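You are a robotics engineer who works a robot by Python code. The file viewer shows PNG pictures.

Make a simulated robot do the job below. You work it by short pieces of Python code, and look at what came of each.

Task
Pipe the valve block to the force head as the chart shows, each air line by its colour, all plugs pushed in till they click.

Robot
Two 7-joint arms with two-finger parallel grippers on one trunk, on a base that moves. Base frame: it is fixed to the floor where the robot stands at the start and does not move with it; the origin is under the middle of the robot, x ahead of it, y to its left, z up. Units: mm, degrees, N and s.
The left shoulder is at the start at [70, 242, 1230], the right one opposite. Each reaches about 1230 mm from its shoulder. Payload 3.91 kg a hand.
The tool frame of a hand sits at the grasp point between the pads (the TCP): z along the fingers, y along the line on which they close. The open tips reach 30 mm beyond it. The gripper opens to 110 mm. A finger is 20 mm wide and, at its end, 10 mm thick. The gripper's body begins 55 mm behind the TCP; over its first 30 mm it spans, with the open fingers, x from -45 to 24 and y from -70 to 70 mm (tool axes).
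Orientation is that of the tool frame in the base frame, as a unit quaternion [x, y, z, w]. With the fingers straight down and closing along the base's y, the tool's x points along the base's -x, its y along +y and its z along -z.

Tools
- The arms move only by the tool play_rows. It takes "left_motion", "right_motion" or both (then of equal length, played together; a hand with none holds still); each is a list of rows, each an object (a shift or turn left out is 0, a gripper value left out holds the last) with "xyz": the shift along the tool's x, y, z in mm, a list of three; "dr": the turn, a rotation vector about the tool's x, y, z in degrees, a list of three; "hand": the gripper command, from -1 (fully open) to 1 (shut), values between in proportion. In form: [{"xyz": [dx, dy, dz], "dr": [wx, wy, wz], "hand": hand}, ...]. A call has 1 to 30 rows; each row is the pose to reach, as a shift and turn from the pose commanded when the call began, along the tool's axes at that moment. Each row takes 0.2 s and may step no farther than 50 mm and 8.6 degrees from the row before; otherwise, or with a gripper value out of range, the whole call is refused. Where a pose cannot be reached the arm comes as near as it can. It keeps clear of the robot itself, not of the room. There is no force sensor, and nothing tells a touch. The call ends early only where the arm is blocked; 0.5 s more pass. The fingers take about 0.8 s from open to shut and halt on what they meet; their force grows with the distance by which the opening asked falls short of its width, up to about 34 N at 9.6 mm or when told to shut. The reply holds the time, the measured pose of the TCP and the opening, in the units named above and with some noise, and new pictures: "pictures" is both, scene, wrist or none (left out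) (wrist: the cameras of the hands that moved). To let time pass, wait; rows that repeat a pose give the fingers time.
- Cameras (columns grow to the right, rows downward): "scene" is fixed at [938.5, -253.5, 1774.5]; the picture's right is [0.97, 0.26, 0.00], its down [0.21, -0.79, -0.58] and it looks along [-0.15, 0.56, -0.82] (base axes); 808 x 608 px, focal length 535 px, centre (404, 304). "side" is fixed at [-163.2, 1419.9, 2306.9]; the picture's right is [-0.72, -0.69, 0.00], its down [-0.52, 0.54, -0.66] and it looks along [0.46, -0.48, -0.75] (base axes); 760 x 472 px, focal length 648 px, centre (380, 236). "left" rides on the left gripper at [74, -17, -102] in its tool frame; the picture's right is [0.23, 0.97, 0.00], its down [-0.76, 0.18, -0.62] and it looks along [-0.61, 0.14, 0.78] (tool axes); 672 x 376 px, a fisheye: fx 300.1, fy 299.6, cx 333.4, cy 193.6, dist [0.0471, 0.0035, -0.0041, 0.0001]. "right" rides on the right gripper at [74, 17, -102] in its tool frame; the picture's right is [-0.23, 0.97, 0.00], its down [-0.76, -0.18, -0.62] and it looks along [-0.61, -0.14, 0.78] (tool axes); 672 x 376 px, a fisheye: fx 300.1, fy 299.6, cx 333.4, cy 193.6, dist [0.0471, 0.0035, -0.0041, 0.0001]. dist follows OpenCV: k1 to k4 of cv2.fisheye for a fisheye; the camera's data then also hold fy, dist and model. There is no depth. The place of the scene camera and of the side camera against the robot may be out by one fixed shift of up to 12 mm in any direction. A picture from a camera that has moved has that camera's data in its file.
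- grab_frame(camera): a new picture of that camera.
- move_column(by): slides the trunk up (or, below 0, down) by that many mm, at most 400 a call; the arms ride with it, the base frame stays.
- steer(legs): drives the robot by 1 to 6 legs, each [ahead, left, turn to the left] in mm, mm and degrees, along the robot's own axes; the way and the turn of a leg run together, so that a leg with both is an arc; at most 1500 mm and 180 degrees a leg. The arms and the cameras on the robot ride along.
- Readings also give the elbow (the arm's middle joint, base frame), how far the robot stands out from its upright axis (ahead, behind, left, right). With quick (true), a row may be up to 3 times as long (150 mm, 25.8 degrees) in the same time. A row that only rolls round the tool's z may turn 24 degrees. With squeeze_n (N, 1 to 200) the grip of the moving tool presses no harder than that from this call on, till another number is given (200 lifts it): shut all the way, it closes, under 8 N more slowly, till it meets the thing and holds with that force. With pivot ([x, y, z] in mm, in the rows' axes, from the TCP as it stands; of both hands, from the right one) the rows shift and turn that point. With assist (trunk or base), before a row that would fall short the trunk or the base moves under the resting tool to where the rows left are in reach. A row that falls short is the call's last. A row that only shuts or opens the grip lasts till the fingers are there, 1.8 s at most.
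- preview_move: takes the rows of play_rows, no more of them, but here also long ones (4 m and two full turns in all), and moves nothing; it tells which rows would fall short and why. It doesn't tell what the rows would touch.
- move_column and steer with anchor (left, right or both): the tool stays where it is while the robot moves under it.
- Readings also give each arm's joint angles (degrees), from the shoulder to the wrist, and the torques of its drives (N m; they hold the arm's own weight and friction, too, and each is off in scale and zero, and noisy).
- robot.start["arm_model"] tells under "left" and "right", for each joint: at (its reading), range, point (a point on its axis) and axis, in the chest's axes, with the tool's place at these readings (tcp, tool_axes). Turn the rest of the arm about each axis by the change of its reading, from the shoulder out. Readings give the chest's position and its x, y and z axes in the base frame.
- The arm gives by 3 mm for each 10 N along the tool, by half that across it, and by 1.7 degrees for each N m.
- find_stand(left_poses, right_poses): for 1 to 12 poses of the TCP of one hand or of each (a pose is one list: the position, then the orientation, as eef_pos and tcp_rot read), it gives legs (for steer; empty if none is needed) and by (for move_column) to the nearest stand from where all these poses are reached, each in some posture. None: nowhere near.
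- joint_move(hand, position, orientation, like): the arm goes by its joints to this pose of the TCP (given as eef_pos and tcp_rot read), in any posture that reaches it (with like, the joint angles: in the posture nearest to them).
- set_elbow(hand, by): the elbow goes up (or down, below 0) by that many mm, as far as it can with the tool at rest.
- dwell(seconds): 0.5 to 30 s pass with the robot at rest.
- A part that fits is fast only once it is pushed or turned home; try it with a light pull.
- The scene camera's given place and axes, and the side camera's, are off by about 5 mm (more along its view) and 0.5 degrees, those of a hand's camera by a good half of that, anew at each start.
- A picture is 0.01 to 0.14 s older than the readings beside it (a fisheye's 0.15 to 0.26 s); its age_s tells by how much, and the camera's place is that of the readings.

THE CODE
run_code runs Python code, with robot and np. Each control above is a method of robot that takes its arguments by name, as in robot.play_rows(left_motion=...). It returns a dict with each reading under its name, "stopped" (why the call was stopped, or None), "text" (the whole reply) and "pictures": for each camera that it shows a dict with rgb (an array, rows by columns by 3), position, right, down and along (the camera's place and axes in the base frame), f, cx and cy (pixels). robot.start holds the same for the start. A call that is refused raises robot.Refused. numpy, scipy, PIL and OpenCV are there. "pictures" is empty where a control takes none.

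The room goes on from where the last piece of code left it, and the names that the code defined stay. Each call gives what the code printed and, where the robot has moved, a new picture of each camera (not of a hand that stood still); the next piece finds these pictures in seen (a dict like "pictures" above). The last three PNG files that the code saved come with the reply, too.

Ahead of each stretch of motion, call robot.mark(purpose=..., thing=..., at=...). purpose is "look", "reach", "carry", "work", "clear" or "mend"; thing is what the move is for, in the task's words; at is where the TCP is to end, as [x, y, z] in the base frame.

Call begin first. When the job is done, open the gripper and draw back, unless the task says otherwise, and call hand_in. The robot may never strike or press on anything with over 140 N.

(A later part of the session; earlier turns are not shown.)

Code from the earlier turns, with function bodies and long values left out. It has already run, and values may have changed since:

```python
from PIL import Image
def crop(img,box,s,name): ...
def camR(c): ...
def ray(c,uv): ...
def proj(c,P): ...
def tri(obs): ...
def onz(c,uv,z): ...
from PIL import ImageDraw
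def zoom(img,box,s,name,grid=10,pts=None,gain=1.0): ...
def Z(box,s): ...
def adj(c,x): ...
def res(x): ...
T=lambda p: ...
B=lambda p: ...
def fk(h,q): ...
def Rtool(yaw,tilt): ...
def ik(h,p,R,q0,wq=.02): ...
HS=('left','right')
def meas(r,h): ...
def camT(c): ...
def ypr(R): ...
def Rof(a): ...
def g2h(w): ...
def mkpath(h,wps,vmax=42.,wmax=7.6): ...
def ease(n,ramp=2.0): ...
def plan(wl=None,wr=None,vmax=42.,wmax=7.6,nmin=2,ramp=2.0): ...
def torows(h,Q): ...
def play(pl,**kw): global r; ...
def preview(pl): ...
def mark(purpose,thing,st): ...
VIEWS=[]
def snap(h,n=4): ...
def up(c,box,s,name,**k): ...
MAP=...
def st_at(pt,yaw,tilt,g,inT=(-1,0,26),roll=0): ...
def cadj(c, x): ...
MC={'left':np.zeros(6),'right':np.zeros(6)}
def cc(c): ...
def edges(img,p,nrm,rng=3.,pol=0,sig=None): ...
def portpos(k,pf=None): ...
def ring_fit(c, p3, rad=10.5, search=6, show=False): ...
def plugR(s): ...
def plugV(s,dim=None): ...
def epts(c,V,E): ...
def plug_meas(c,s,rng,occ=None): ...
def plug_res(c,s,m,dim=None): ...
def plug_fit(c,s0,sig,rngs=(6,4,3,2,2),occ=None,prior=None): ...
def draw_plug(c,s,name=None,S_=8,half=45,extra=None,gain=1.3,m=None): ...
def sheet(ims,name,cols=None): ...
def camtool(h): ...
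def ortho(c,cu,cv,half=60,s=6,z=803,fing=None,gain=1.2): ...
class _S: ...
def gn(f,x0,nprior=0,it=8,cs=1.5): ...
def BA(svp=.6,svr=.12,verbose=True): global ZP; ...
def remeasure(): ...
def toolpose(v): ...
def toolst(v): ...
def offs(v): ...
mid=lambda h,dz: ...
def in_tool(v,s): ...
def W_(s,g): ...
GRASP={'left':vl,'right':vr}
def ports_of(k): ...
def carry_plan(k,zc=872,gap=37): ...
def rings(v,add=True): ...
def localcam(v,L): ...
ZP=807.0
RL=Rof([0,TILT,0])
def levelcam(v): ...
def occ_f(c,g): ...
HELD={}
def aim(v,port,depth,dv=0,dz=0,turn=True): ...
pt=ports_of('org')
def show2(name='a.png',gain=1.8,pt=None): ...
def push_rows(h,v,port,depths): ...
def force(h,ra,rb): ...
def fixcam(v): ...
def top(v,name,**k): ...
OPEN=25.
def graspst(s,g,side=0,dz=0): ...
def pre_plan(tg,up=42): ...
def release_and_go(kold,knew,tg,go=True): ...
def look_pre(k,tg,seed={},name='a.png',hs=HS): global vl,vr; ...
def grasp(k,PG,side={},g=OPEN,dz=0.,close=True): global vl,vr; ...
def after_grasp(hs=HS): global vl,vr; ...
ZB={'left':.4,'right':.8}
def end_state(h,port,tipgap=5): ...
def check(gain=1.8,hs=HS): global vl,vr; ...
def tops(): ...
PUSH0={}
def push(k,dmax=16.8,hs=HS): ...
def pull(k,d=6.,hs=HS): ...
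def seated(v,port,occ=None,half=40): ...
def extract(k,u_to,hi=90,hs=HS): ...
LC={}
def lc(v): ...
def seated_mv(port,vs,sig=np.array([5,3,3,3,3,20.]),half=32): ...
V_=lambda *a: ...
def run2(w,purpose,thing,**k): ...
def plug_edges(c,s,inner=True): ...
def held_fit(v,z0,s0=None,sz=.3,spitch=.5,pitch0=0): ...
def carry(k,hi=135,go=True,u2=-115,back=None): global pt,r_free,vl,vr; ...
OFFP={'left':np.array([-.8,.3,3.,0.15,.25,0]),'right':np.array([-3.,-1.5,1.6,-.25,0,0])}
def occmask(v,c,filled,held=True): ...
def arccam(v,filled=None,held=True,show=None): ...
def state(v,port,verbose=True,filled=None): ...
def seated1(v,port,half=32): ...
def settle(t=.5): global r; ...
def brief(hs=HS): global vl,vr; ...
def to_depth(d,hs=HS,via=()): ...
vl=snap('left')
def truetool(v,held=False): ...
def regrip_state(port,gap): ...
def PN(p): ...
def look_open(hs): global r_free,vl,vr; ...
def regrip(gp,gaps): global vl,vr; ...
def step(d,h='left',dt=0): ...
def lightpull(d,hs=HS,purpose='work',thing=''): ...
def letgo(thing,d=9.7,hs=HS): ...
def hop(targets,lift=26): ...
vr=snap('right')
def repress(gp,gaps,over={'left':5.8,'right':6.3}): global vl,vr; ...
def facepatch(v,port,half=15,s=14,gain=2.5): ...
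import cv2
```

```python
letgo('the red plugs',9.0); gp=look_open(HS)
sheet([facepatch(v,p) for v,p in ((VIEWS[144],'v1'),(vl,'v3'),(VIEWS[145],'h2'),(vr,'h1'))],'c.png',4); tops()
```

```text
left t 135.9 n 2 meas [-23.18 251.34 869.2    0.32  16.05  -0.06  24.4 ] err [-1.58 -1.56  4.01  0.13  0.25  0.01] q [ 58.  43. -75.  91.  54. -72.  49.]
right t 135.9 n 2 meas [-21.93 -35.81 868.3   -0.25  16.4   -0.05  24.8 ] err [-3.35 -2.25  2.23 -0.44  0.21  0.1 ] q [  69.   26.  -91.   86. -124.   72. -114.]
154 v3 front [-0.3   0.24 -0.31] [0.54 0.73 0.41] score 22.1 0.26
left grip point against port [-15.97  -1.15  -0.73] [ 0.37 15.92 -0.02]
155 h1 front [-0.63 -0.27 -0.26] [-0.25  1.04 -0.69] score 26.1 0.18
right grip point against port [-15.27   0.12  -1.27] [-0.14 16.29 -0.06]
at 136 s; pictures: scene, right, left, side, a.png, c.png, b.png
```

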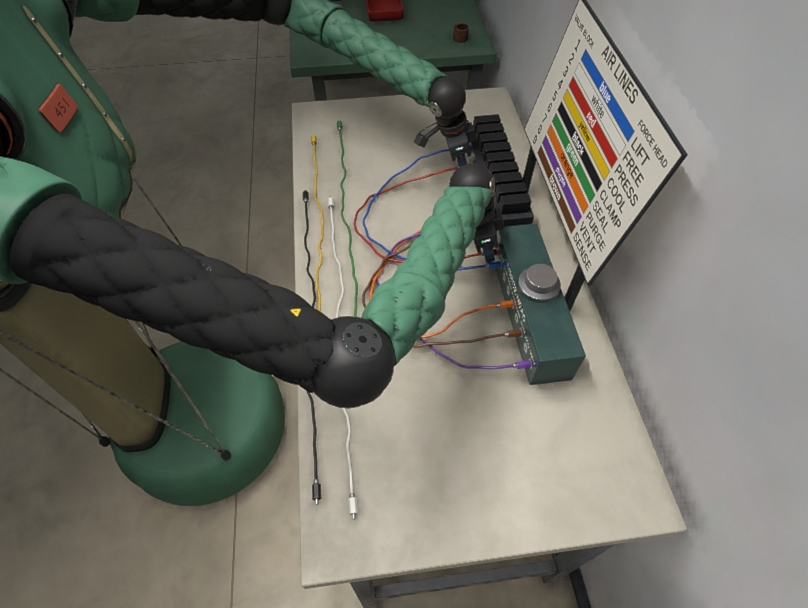

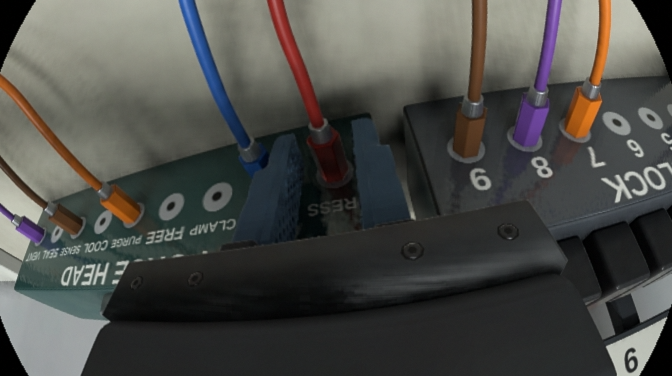

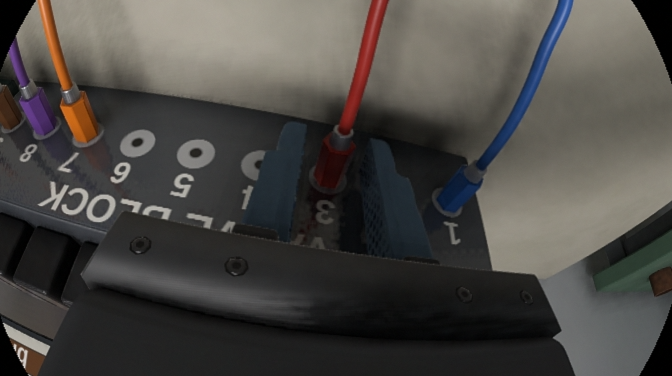

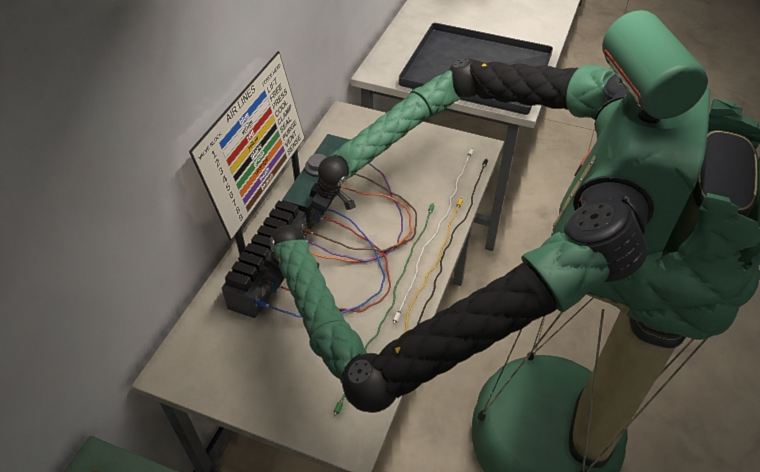

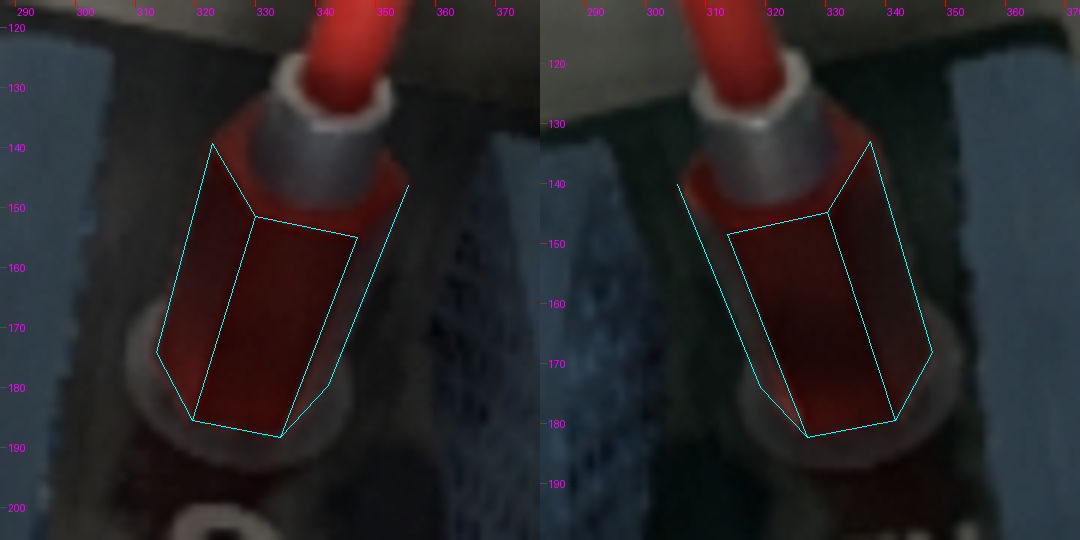

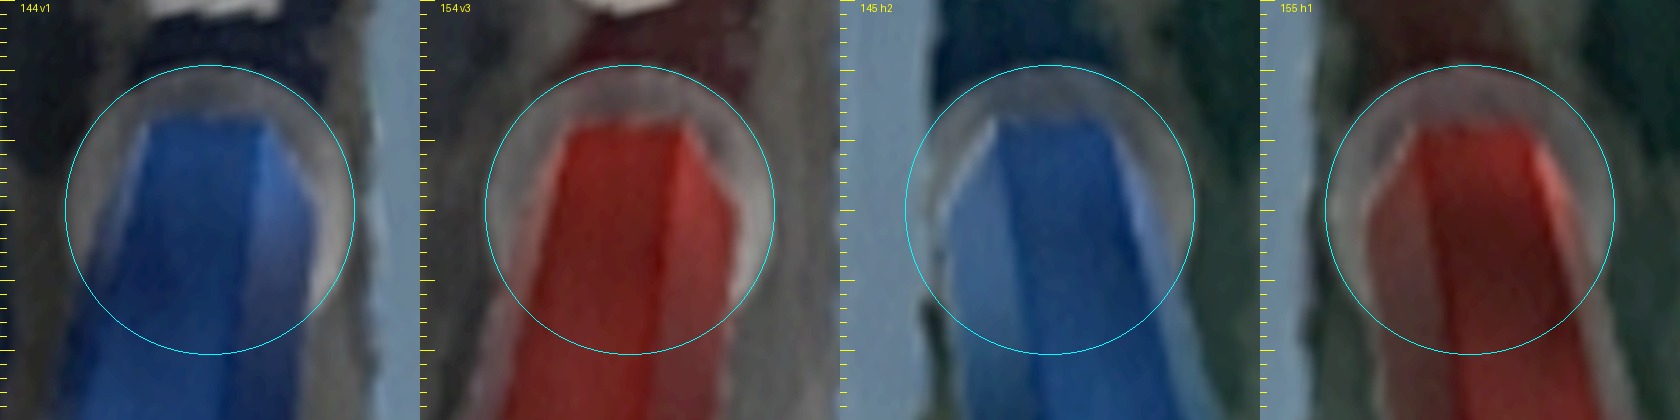

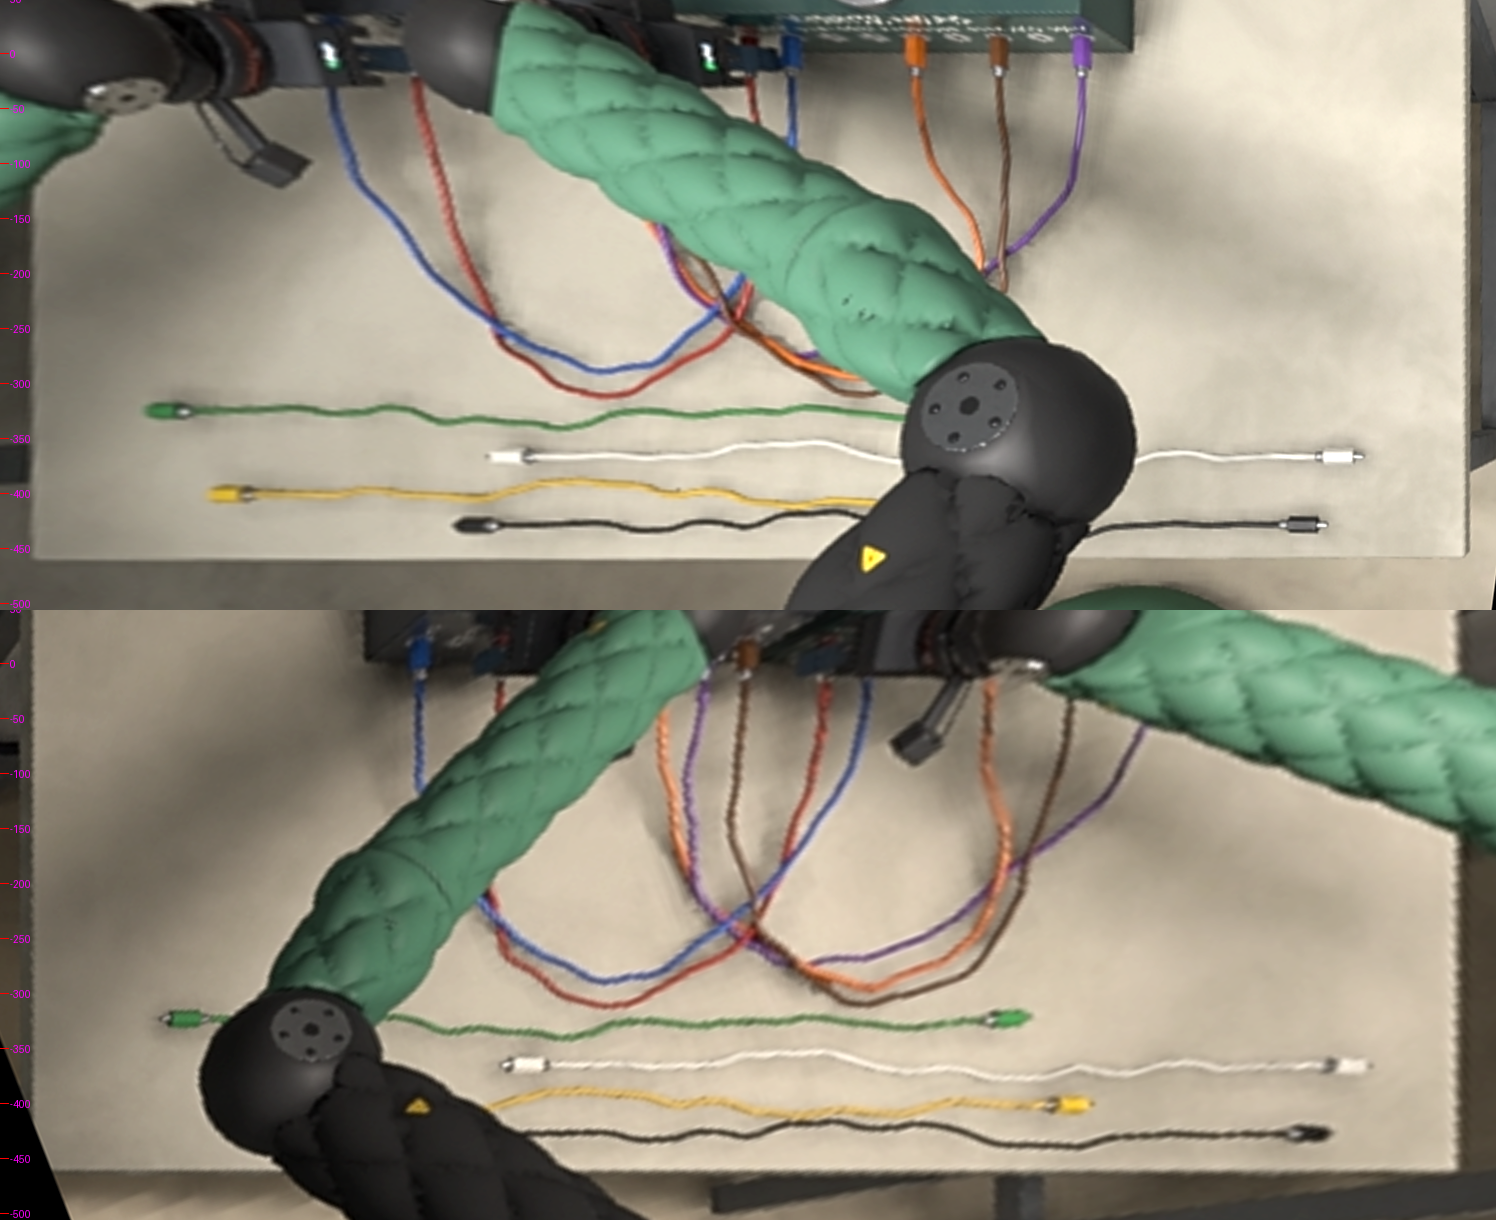

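```python
def go_pre(k,tg,go=True):
    w=pre_plan(tg); pl=plan(w['left'],w['right'],vmax=42,wmax=7.6)
    for h in pl: pl[h][:,6]=OPEN
    x=robot.preview_move(**{h+'_motion':torows(h,Q) for h,Q in pl.items()}); print(x['text'],len(pl['left']))
    if 'every row is in reach' not in x['text'] or not go: return False
    mark('reach',f'{MAP[k][0]} air line',w['right'][-1]); play(pl); return True
print(MAP)
tg={'left':np.array([-321.6,515.4,ZP,90,0,0]),'right':np.array([-321,-231,ZP,-90,0,0.])}
if go_pre('grn',tg): PG=look_pre('grn',tg)
```

```text
{'blu': ('blue', 1, 2, 'LIFT'), 'wht': ('white', 2, 4, 'FREE'), 'red': ('red', 3, 1, 'PRESS'), 'yel': ('yellow', 4, 6, 'COOL'), 'blk': ('black', 5, 3, 'CLAMP'), 'grn': ('green', 6, 8, 'SEAL'), 'org': ('orange', 7, 5, 'PURGE'), 'pur': ('purple', 8, 9, 'VENT'), 'brn': ('brown', 9, 7, 'SENSE')}
every row is in reach 15
left t 139.4 n 15 meas [-321.8   506.18  872.7    89.83   14.95   -0.21   24.4 ] err [-1.4  -0.09  1.69 -0.17 -0.05 -0.21] q [ 40.  76. -68. 118.  55. -82. 136.]
right t 139.4 n 15 meas [-319.35 -219.95  874.6   -89.9    15.02   -0.34   24.8 ] err [-1.15 -0.48  2.09  0.1   0.02 -0.34] q [  52.   50.  -81.  122. -126.  100.  -18.]
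left plug [-321.03  514.09  807.     90.77    0.01   -0.01] score 35.3 0.17 offs [-1.96 -0.2   2.08 -0.11 -0.03 -0.17] [-1.4  -0.09  1.69 -0.17 -0.05 -0.21]
right plug [-320.16 -229.88  807.    -88.87   -0.01    0.01] score 24.2 0.25 offs [-1.26 -0.39  1.65  0.01 -0.01 -0.27] [-1.15 -0.48  2.09  0.1   0.02 -0.34]
at 139 s; pictures: scene, right, left, side, a.png
```

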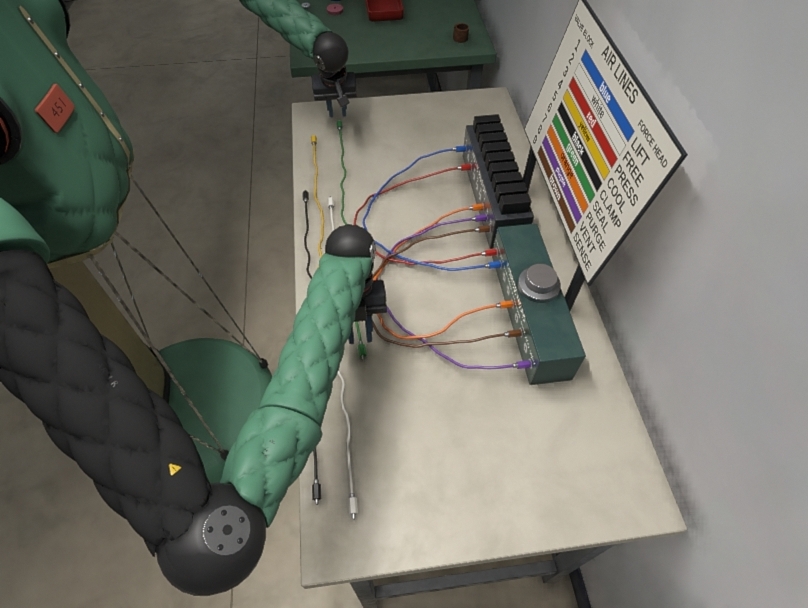

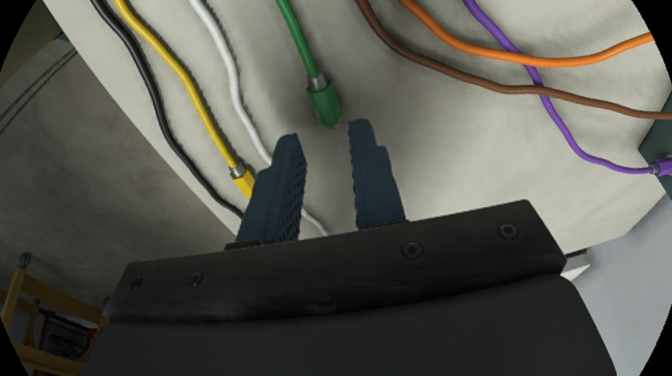

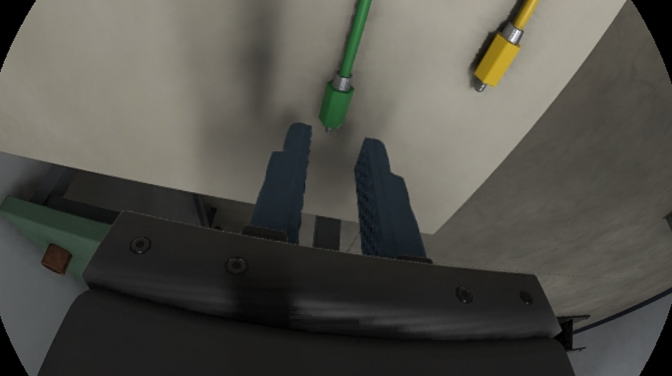

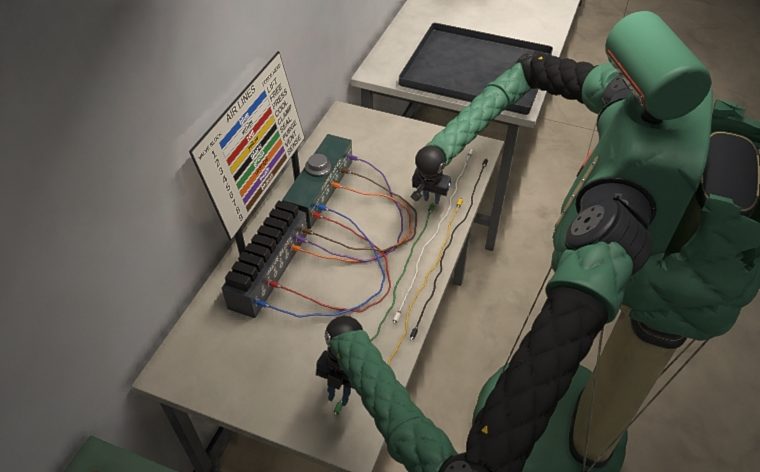

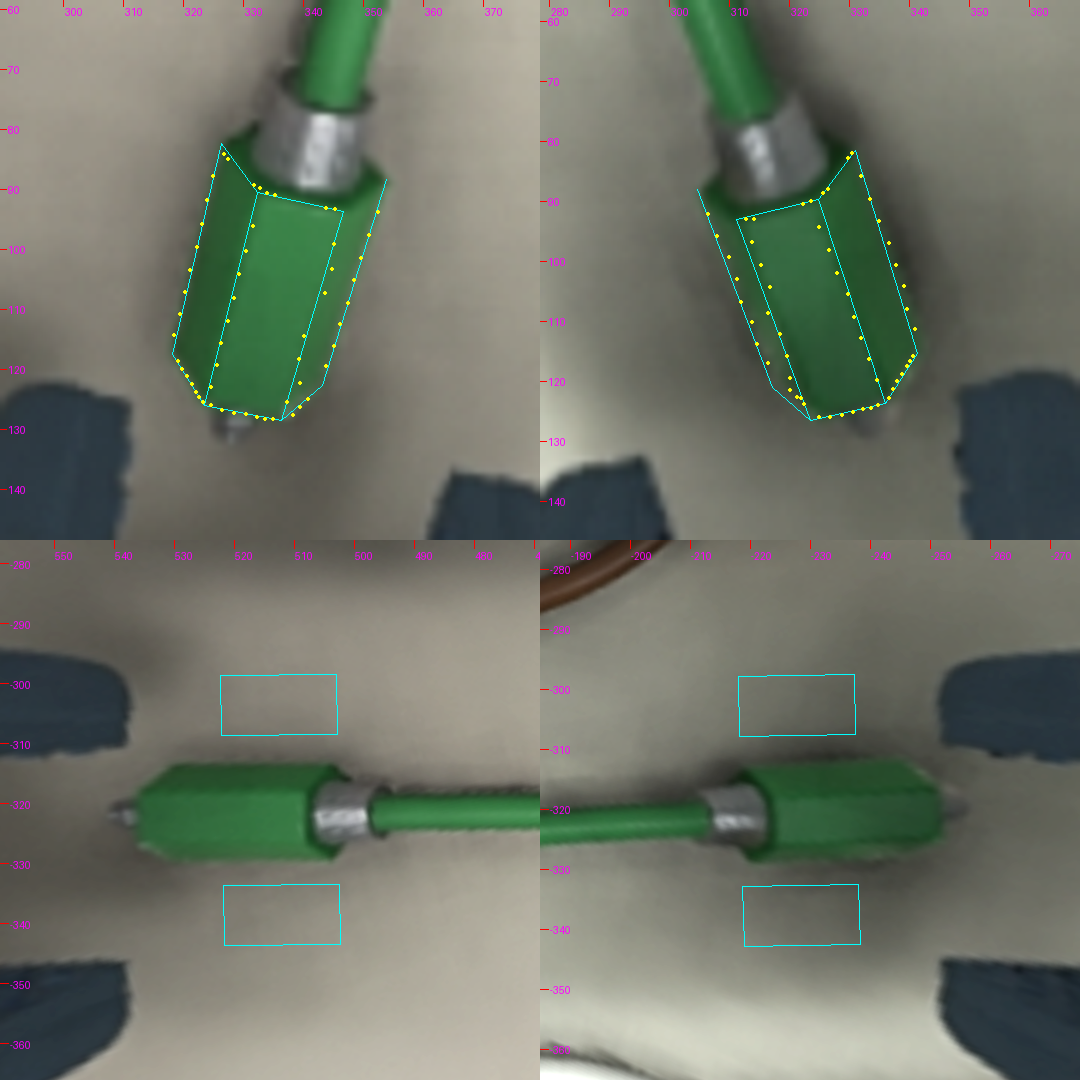

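```python
grasp('grn',PG,dz=.7)
```

```text
left t 141.5 n 7 meas [-321.7   504.84  834.4    91.04   15.04    0.12   14.6 ] err [-2.76  0.09  3.47  0.13  0.   -0.07] q [ 38.  74. -69. 115.  53. -80. 137.]
right t 141.5 n 7 meas [-321.39 -221.49  832.6   -88.96   14.63    0.12   14.7 ] err [-2.3  -1.53  1.66 -0.03 -0.36 -0.18] q [  50.   49.  -83.  120. -130.   96.  -20.]
left tcp z 834.79 held [ 10.24   0.36 -27.3    0.24   0.34  -0.69] 0.26 36
right tcp z 832.76 held [  8.23  -0.02 -25.01  -0.25   0.05   0.14] 0.18 31
at 142 s; pictures: scene, right, left, side, a.png
```

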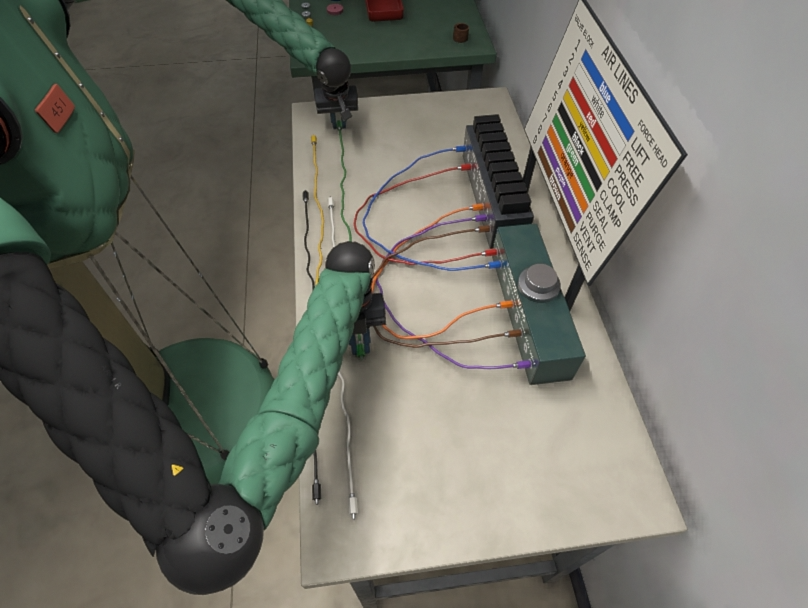

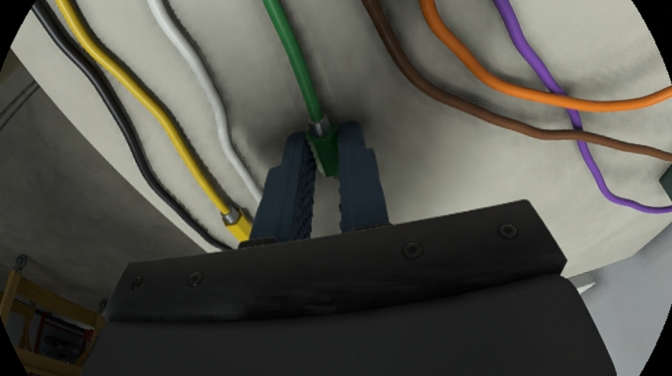

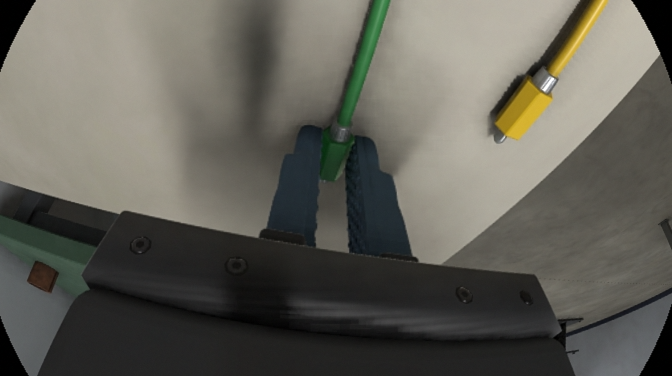

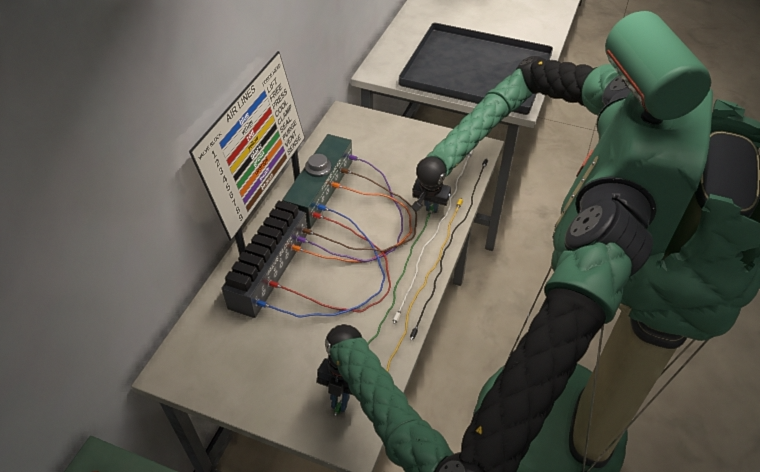

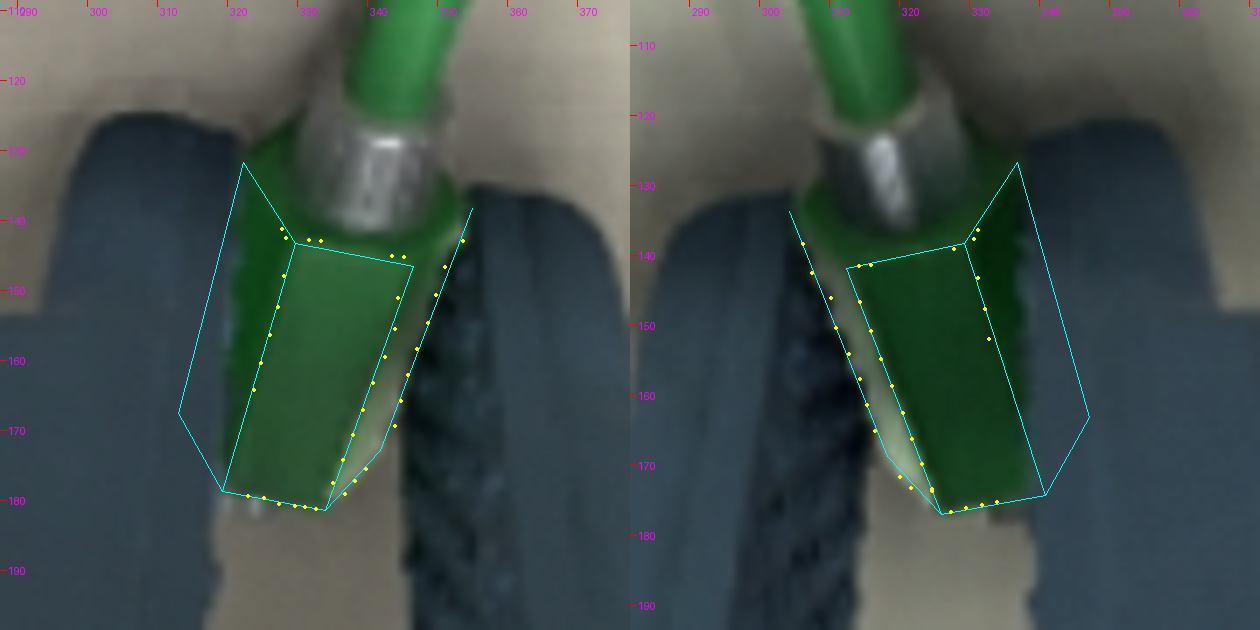

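```python
carry('grn')
```

```text
every row is in reach 20
span [724. 722. 718. 711. 705. 699. 689. 671. 651. 630. 606. 582. 556. 529. 501. 473. 448. 432. 430. 430.]
left t 146.7 n 20 meas [-36.79 142.51 874.3   -0.22  14.56   0.19  14.6 ] err [-2.41 -1.58  4.67  0.06  0.16  0.19] q [ 60.  36. -77.  92.  53. -77.  56.]
right t 146.7 n 20 meas [ -31.17 -287.05  871.3     0.41   15.1    -0.12   14.7 ] err [-1.74 -1.25  2.61 -0.2   0.14 -0.12] q [  64.   47.  -84.   92. -120.   67. -130.]
left v6 rings 10 pts 198 res 0.06 tip [-6.67 -2.23  1.82] yaw,pitch [ 0.02 -0.09]
    home gap if centred 14.66 slip [ 0.   -0.01  0.01  0.16 -0.2   0.49] force [0. 0. 0.]
right h8 rings 7 pts 175 res 0.06 tip [-5.67 -1.61 -0.54] yaw,pitch [-0.01  0.03]
    home gap if centred 16.27 slip [ 0.06 -0.15  0.02 -0.02 -0.05 -2.17] force [0. 0. 0.]
at 147 s; pictures: scene, right, left, side, a.png
```

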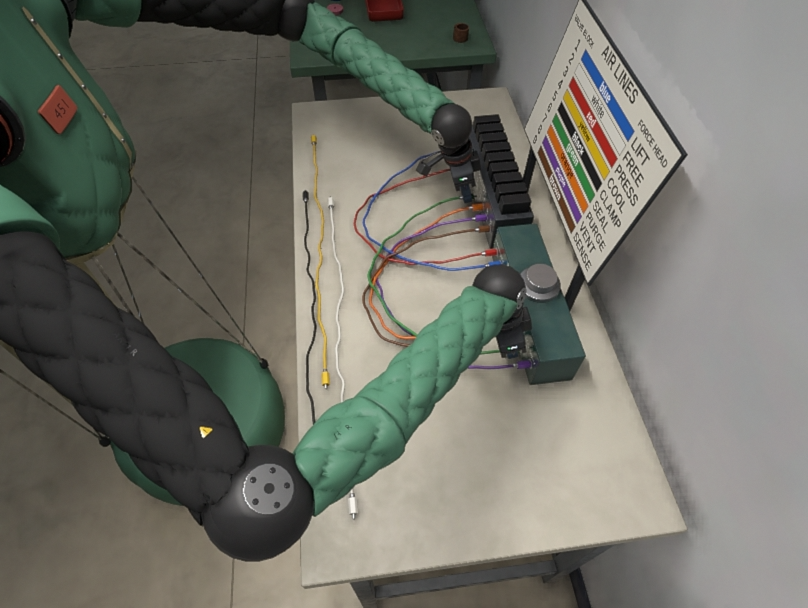

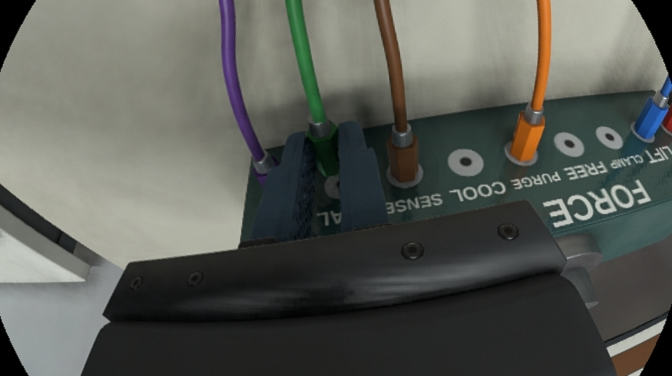

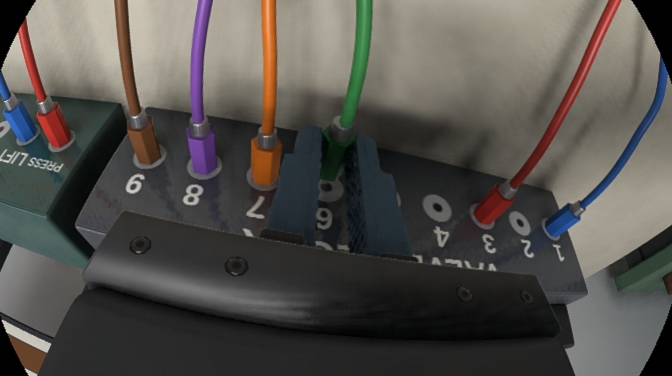

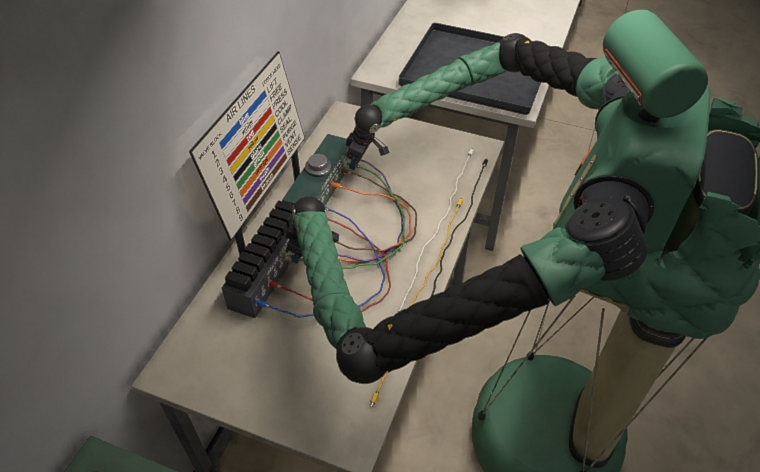

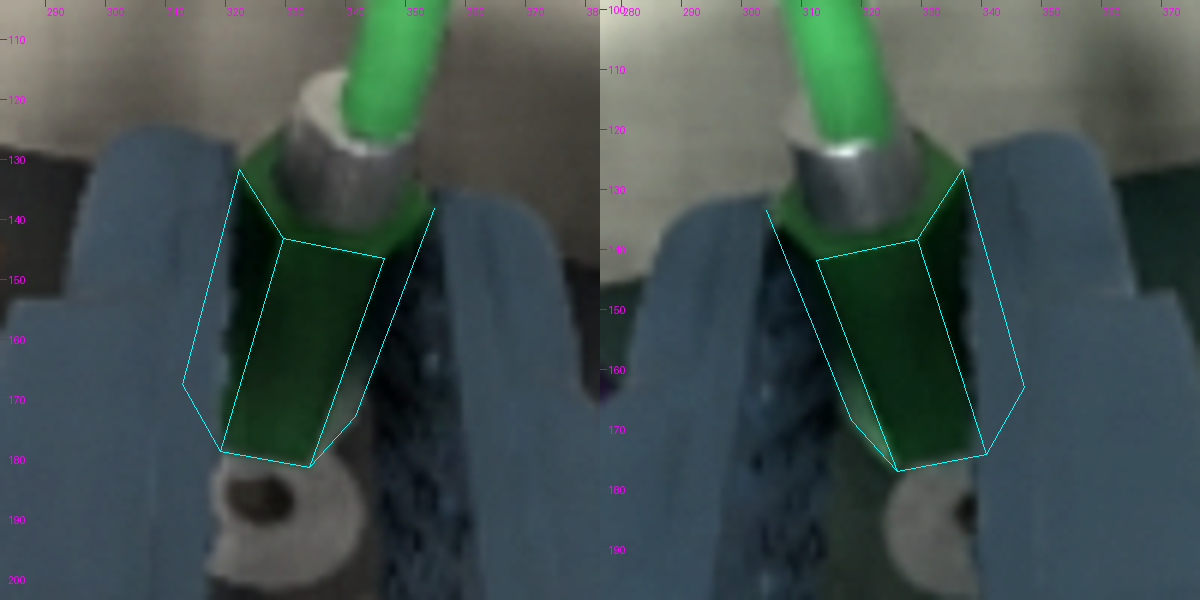

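```python
print(ZB,OFFP)
for i,p in ((140,'v1'),(150,'v3'),(141,'h2'),(151,'h1')):
    v=VIEWS[i]; c=LC[i]; h=v['hand']; ct=cadj(camtool(h),MC[h]); R=camR(c).T@camR(ct); pp=c['position']-R@ct['position']; ctr=(R@RL.T).T@(portpos(p)+[-13,0,-.1]-pp)
    print(i,p,'true',ctr,'free',held_fit(v,ctr[2],sz=5,pitch0=0.)[0])
for v in (GRASP['left'],vl,GRASP['right'],vr):
    h=v['hand']; print(v['id'],h,HELD[h],'free',held_fit(v,HELD[h][2],sz=5,pitch0=HELD[h][4])[0])
for h in HS: print(h,toolst(GRASP[h]),GRASP[h]['meas'][0],GRASP[h]['cmd'])
```

```text
{'left': 0.4, 'right': 0.8} {'left': array([-0.8 ,  0.3 ,  3.  ,  0.15,  0.25,  0.  ]), 'right': array([-3.  , -1.5 ,  1.6 , -0.25,  0.  ,  0.  ])}
140 v1 true [  9.74   0.04 -23.94] free [  5.42  -0.15 -21.04  -0.08   0.27   1.73]
150 v3 true [ 11.94   0.19 -24.02] free [ 10.77   0.01 -23.13   0.33   0.02  -1.16]
141 h2 true [ 10.06   0.07 -24.41] free [ 10.42  -0.07 -24.28  -0.14  -0.02   0.22]
151 h1 true [ 10.8   -0.01 -24.14] free [ 10.1   -0.12 -24.01  -0.21   0.01  -0.03]
160 left [ 10.24   0.36 -27.3    0.24   0.34  -0.69] free [  8.36   0.02 -25.74   0.25   0.6   -0.84]
162 left [ 10.24   0.36 -27.3    0.24   0.34  -0.69] free [ 10.2    0.35 -27.26   0.4    0.14  -0.19]
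161 right [  8.23  -0.02 -25.01  -0.25   0.05   0.14] free [  8.68  -0.13 -25.48  -0.2   -0.13   0.15]
163 right [  8.23  -0.02 -25.01  -0.25   0.05   0.14] free [  7.86  -0.12 -24.64  -0.24  -0.11  -2.41]
left [-321.88  504.86  835.17   91.14   14.92    0.08] [-321.7   504.84  834.4 ] [-318.94  504.76  830.93   90.91   15.04    0.19    0.  ]
right [-323.62 -222.08  832.91  -89.02   14.79    0.05] [-321.39 -221.49  832.6 ] [-319.09 -219.96  830.94  -88.93   15.      0.3     0.  ]
at 147 s; pictures: none, as the robot has not moved
```

```python
HELD['left']=held_fit(vl,-26.5,sz=.1,pitch0=.3)[0]; print(HELD['left'])
def push(k,dmax=16.8,hs=HS):
    pl={}
    for h in hs:
        v=vl if h=='left' else vr
        n=aim(v,pt[h],0); PUSH0[h]=n.copy()
        pl[h]=np.array([n+[d,0,0,0,max(0,d-10)*.06,0,0] for d in(-3,0,3.5,7,10.5,14,dmax,dmax)])
    mark('work',f'push the {MAP[k][0]} plugs in till they click',pl[hs[-1]][-1])
    play(pl); brief(hs); sheet([facepatch(vl if h=='left' else vr,pt[h]) for h in hs],'a.png',2)
push('grn',dmax=16.5)
```

```text
[  9.34   0.21 -26.5    0.39  -0.01  -0.09]
left v6 rings 10 pts 198 res 0.06 tip [-7.56 -2.33  2.48] yaw,pitch [ 0.17 -0.45]
right h8 rings 7 pts 175 res 0.06 tip [-5.67 -1.61 -0.54] yaw,pitch [-0.01  0.03]
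left t 148.3 n 8 meas [-19.24 145.45 872.1   -0.13  14.32   0.22  14.6 ] err [-8.72 -1.07  5.2   0.32 -0.92  0.22] q [ 60.  34. -78.  88.  54. -75.  54.]
right t 148.3 n 8 meas [ -16.19 -287.17  870.8     0.41   14.12   -0.27   14.7 ] err [-8.93 -2.97  1.55 -0.22 -1.19 -0.27] q [  65.   45.  -84.   88. -119.   68. -132.]
  left t 148.3 cmd depth 16.5 depth 9.39 lat [ 0.43 -0.56] ang [ 0.12 -0.75] gap 1.23 slip -0.32 F [25.3 -1.  -2.9] u -19.2
  right t 148.3 cmd depth 16.5 depth 9.72 lat [0.03 0.27] ang [-0.09 -0.74] gap -0.01 slip -0.01 F [25.1  3.7 -1.1] u -16.2
at 148 s; pictures: scene, right, left, side, a.png
```

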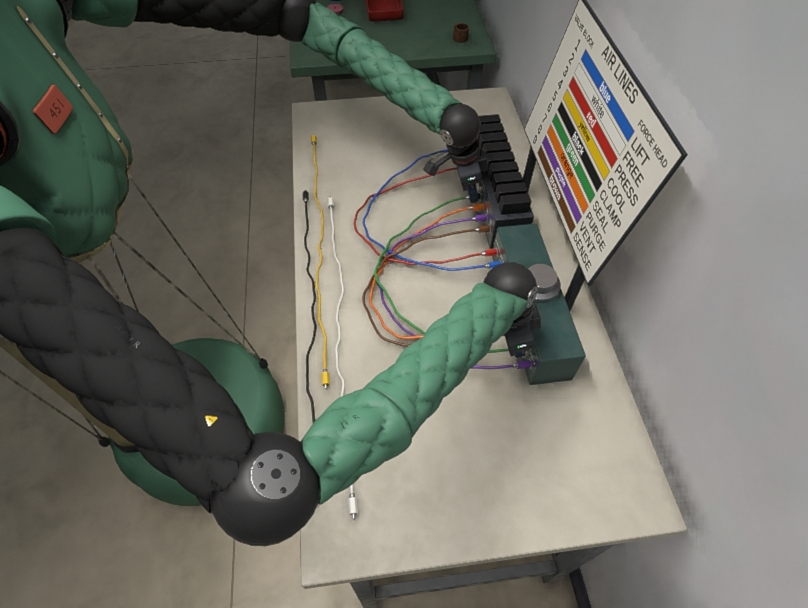

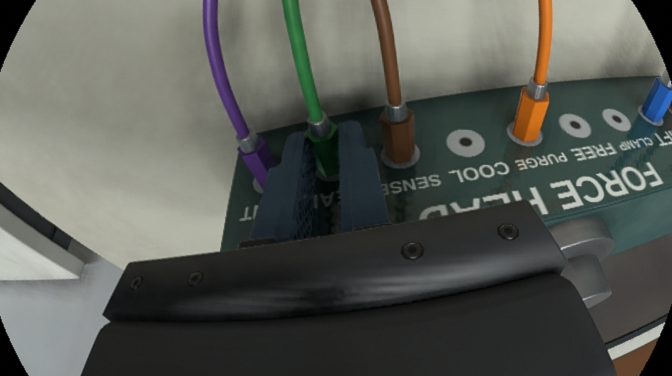

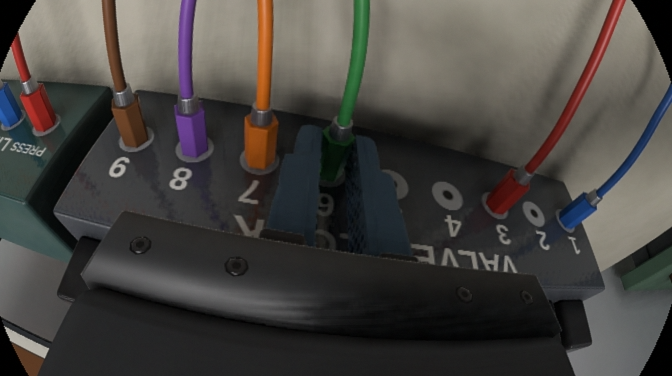

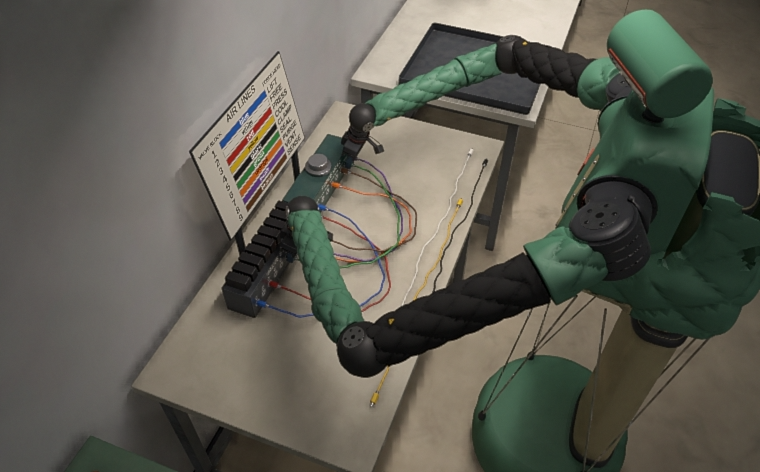

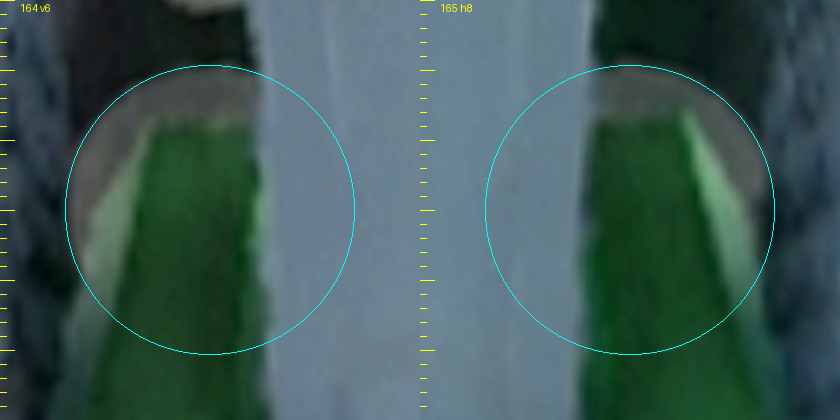

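```python
def edge_y(v,port,xs=(-2.5,2.5)):
    # height of the plug's upper front edge on the port face (mm above the port axis), from chroma and from luminance
    c=lc(v); zz=np.arange(9.3,3,-.05); vv=np.linspace(xs[0],xs[1],21); V,Z=np.meshgrid(vv,zz)
    q=proj(c,portpos(port)+np.c_[0*V.ravel(),V.ravel(),Z.ravel()]).astype(np.float32).reshape(*V.shape,2)
    pr=cv2.remap(v['rgb'].astype(np.float32),q[...,0],q[...,1],cv2.INTER_CUBIC).mean(1)
    a=pr[(zz>8.2)&(zz<9.2)].mean(0); b=pr[(zz>3.8)&(zz<4.8)].mean(0); t=(pr-a)@(b-a)/((b-a)@(b-a))
    i=np.argmax(t>.5); return round(float(np.interp(.5,t[i-1:i+1],zz[i-1:i+1])),2)
brief(HS)
for i,p in ((140,'v1'),(150,'v3'),(141,'h2'),(151,'h1'),(144,'v1'),(146,'v3'),(154,'v3'),(137,'h2'),(145,'h2'),(155,'h1'),(164,'v6'),(165,'h8'),(vl['id'],'v6'),(vr['id'],'h8')):
    print(i,p,edge_y(VIEWS[i],p))
sheet([facepatch(vl if h=='left' else vr,pt[h]) for h in HS],'a.png',2)
```

```text
left t 148.3 cmd depth 16.5 depth 9.39 lat [ 0.44 -0.57] ang [ 0.12 -0.75] gap 1.23 slip -0.33 F [25.3 -1.  -2.9] u -19.2
  right t 148.3 cmd depth 16.5 depth 9.73 lat [0.05 0.26] ang [-0.09 -0.74] gap -0.02 slip -0.0 F [25.1  3.7 -1.1] u -16.2
140 v1 6.77
150 v3 6.56
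141 h2 6.88
151 h1 6.18
144 v1 6.64
146 v3 5.87
154 v3 6.19
137 h2 5.88
145 h2 6.37
155 h1 6.16
164 v6 5.89
165 h8 6.4
166 v6 5.93
167 h8 6.39
at 148 s; pictures: a.png
```

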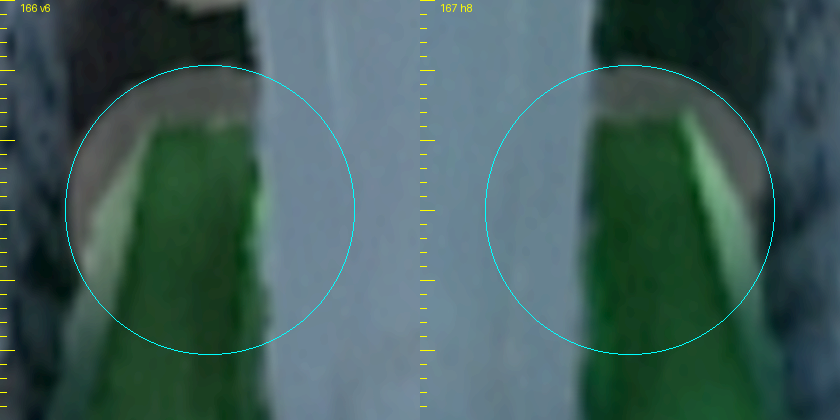

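```python
settle(.5); brief(HS); print(edge_y(vl,'v6'),edge_y(vr,'h8')); sheet([facepatch(vl if h=='left' else vr,pt[h]) for h in HS],'a.png',2)
```

```text
left t 148.8 cmd depth 16.5 depth 9.43 lat [ 0.38 -0.57] ang [ 0.14 -0.85] gap 1.2 slip -0.32 F [27.4 -0.8 -4.1] u -19.2
  right t 148.8 cmd depth 16.5 depth 9.83 lat [0.03 0.22] ang [-0.16 -0.87] gap -0.07 slip -0.06 F [28.6  5.8 -1.4] u -16.2
5.94 6.56
at 149 s; pictures: scene, side, a.png
```

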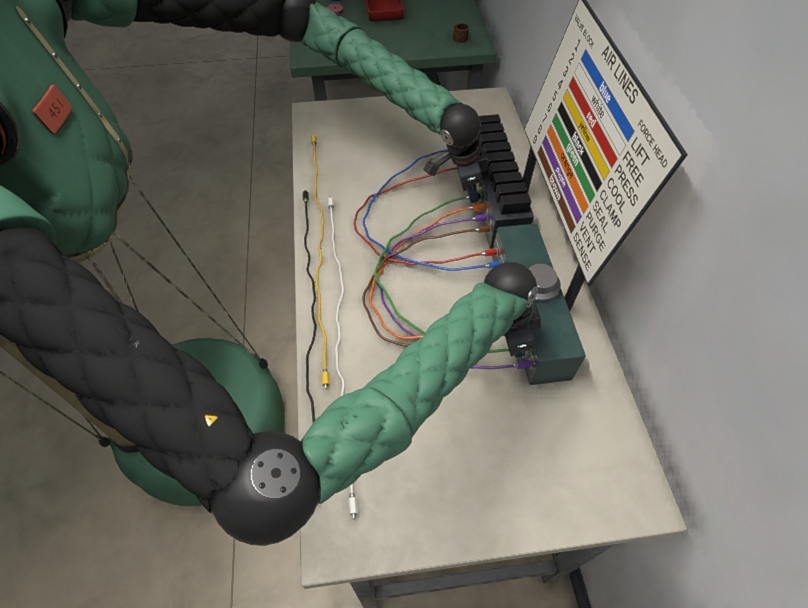

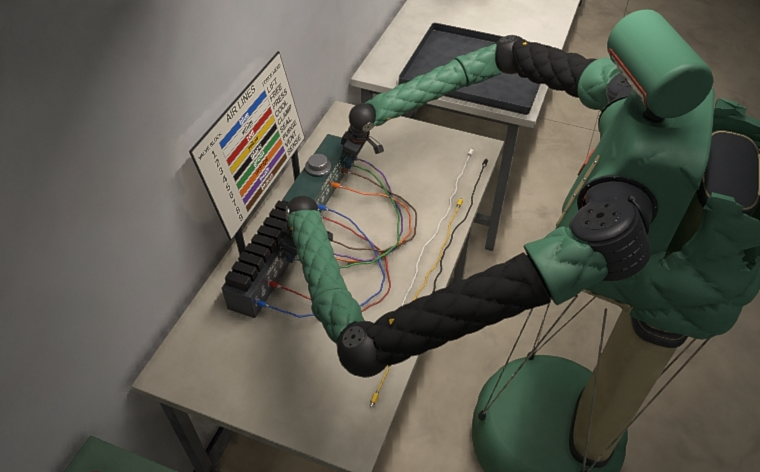

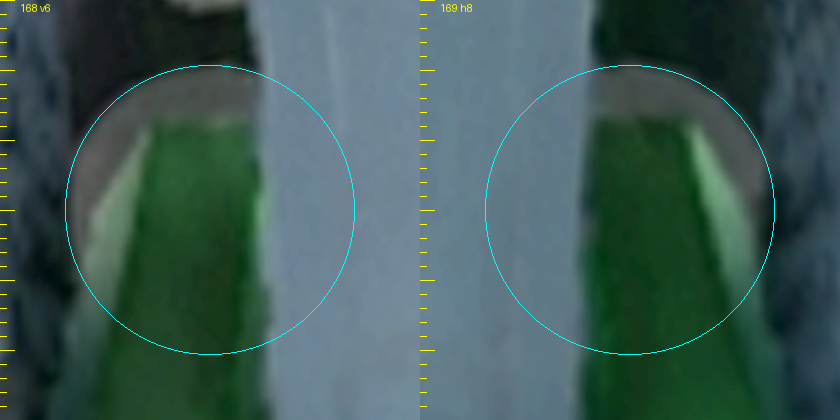

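```python
for v,ps in ((vl,['v1','v3','v6','v7','v8','v9','h1']),(VIEWS[162],['v1','v3','v7','v8','v9','h1']),(vr,['h5','h7','h8']),(VIEWS[163],['h5','h7','h2']),(VIEWS[155],['v9','v8','v7','h1','h5'])):
    print(v['id'],{p:edge_y(v,p,(-2,2)) for p in ps})
sheet([facepatch(vl,p,gain=2 if p in('v6','v9') else 1.2) for p in ['v3','v6','v7','v8','v9']]+[facepatch(vr,p,gain=2 if p!='h5' else 1.2) for p in ['h5','h7','h8']],'a.png',4)
```

```text
168 {'v1': 6.68, 'v3': 6.38, 'v6': 5.89, 'v7': 6.13, 'v8': 6.39, 'v9': 6.79, 'h1': 6.24}
162 {'v1': 6.69, 'v3': 6.4, 'v7': 6.23, 'v8': 6.4, 'v9': 6.84, 'h1': 6.21}
169 {'h5': 6.48, 'h7': 6.67, 'h8': 6.57}
163 {'h5': 6.53, 'h7': 6.71, 'h2': 6.62}
155 {'v9': 6.7, 'v8': 6.32, 'v7': 6.29, 'h1': 6.16, 'h5': 6.51}
at 149 s; pictures: a.png
```

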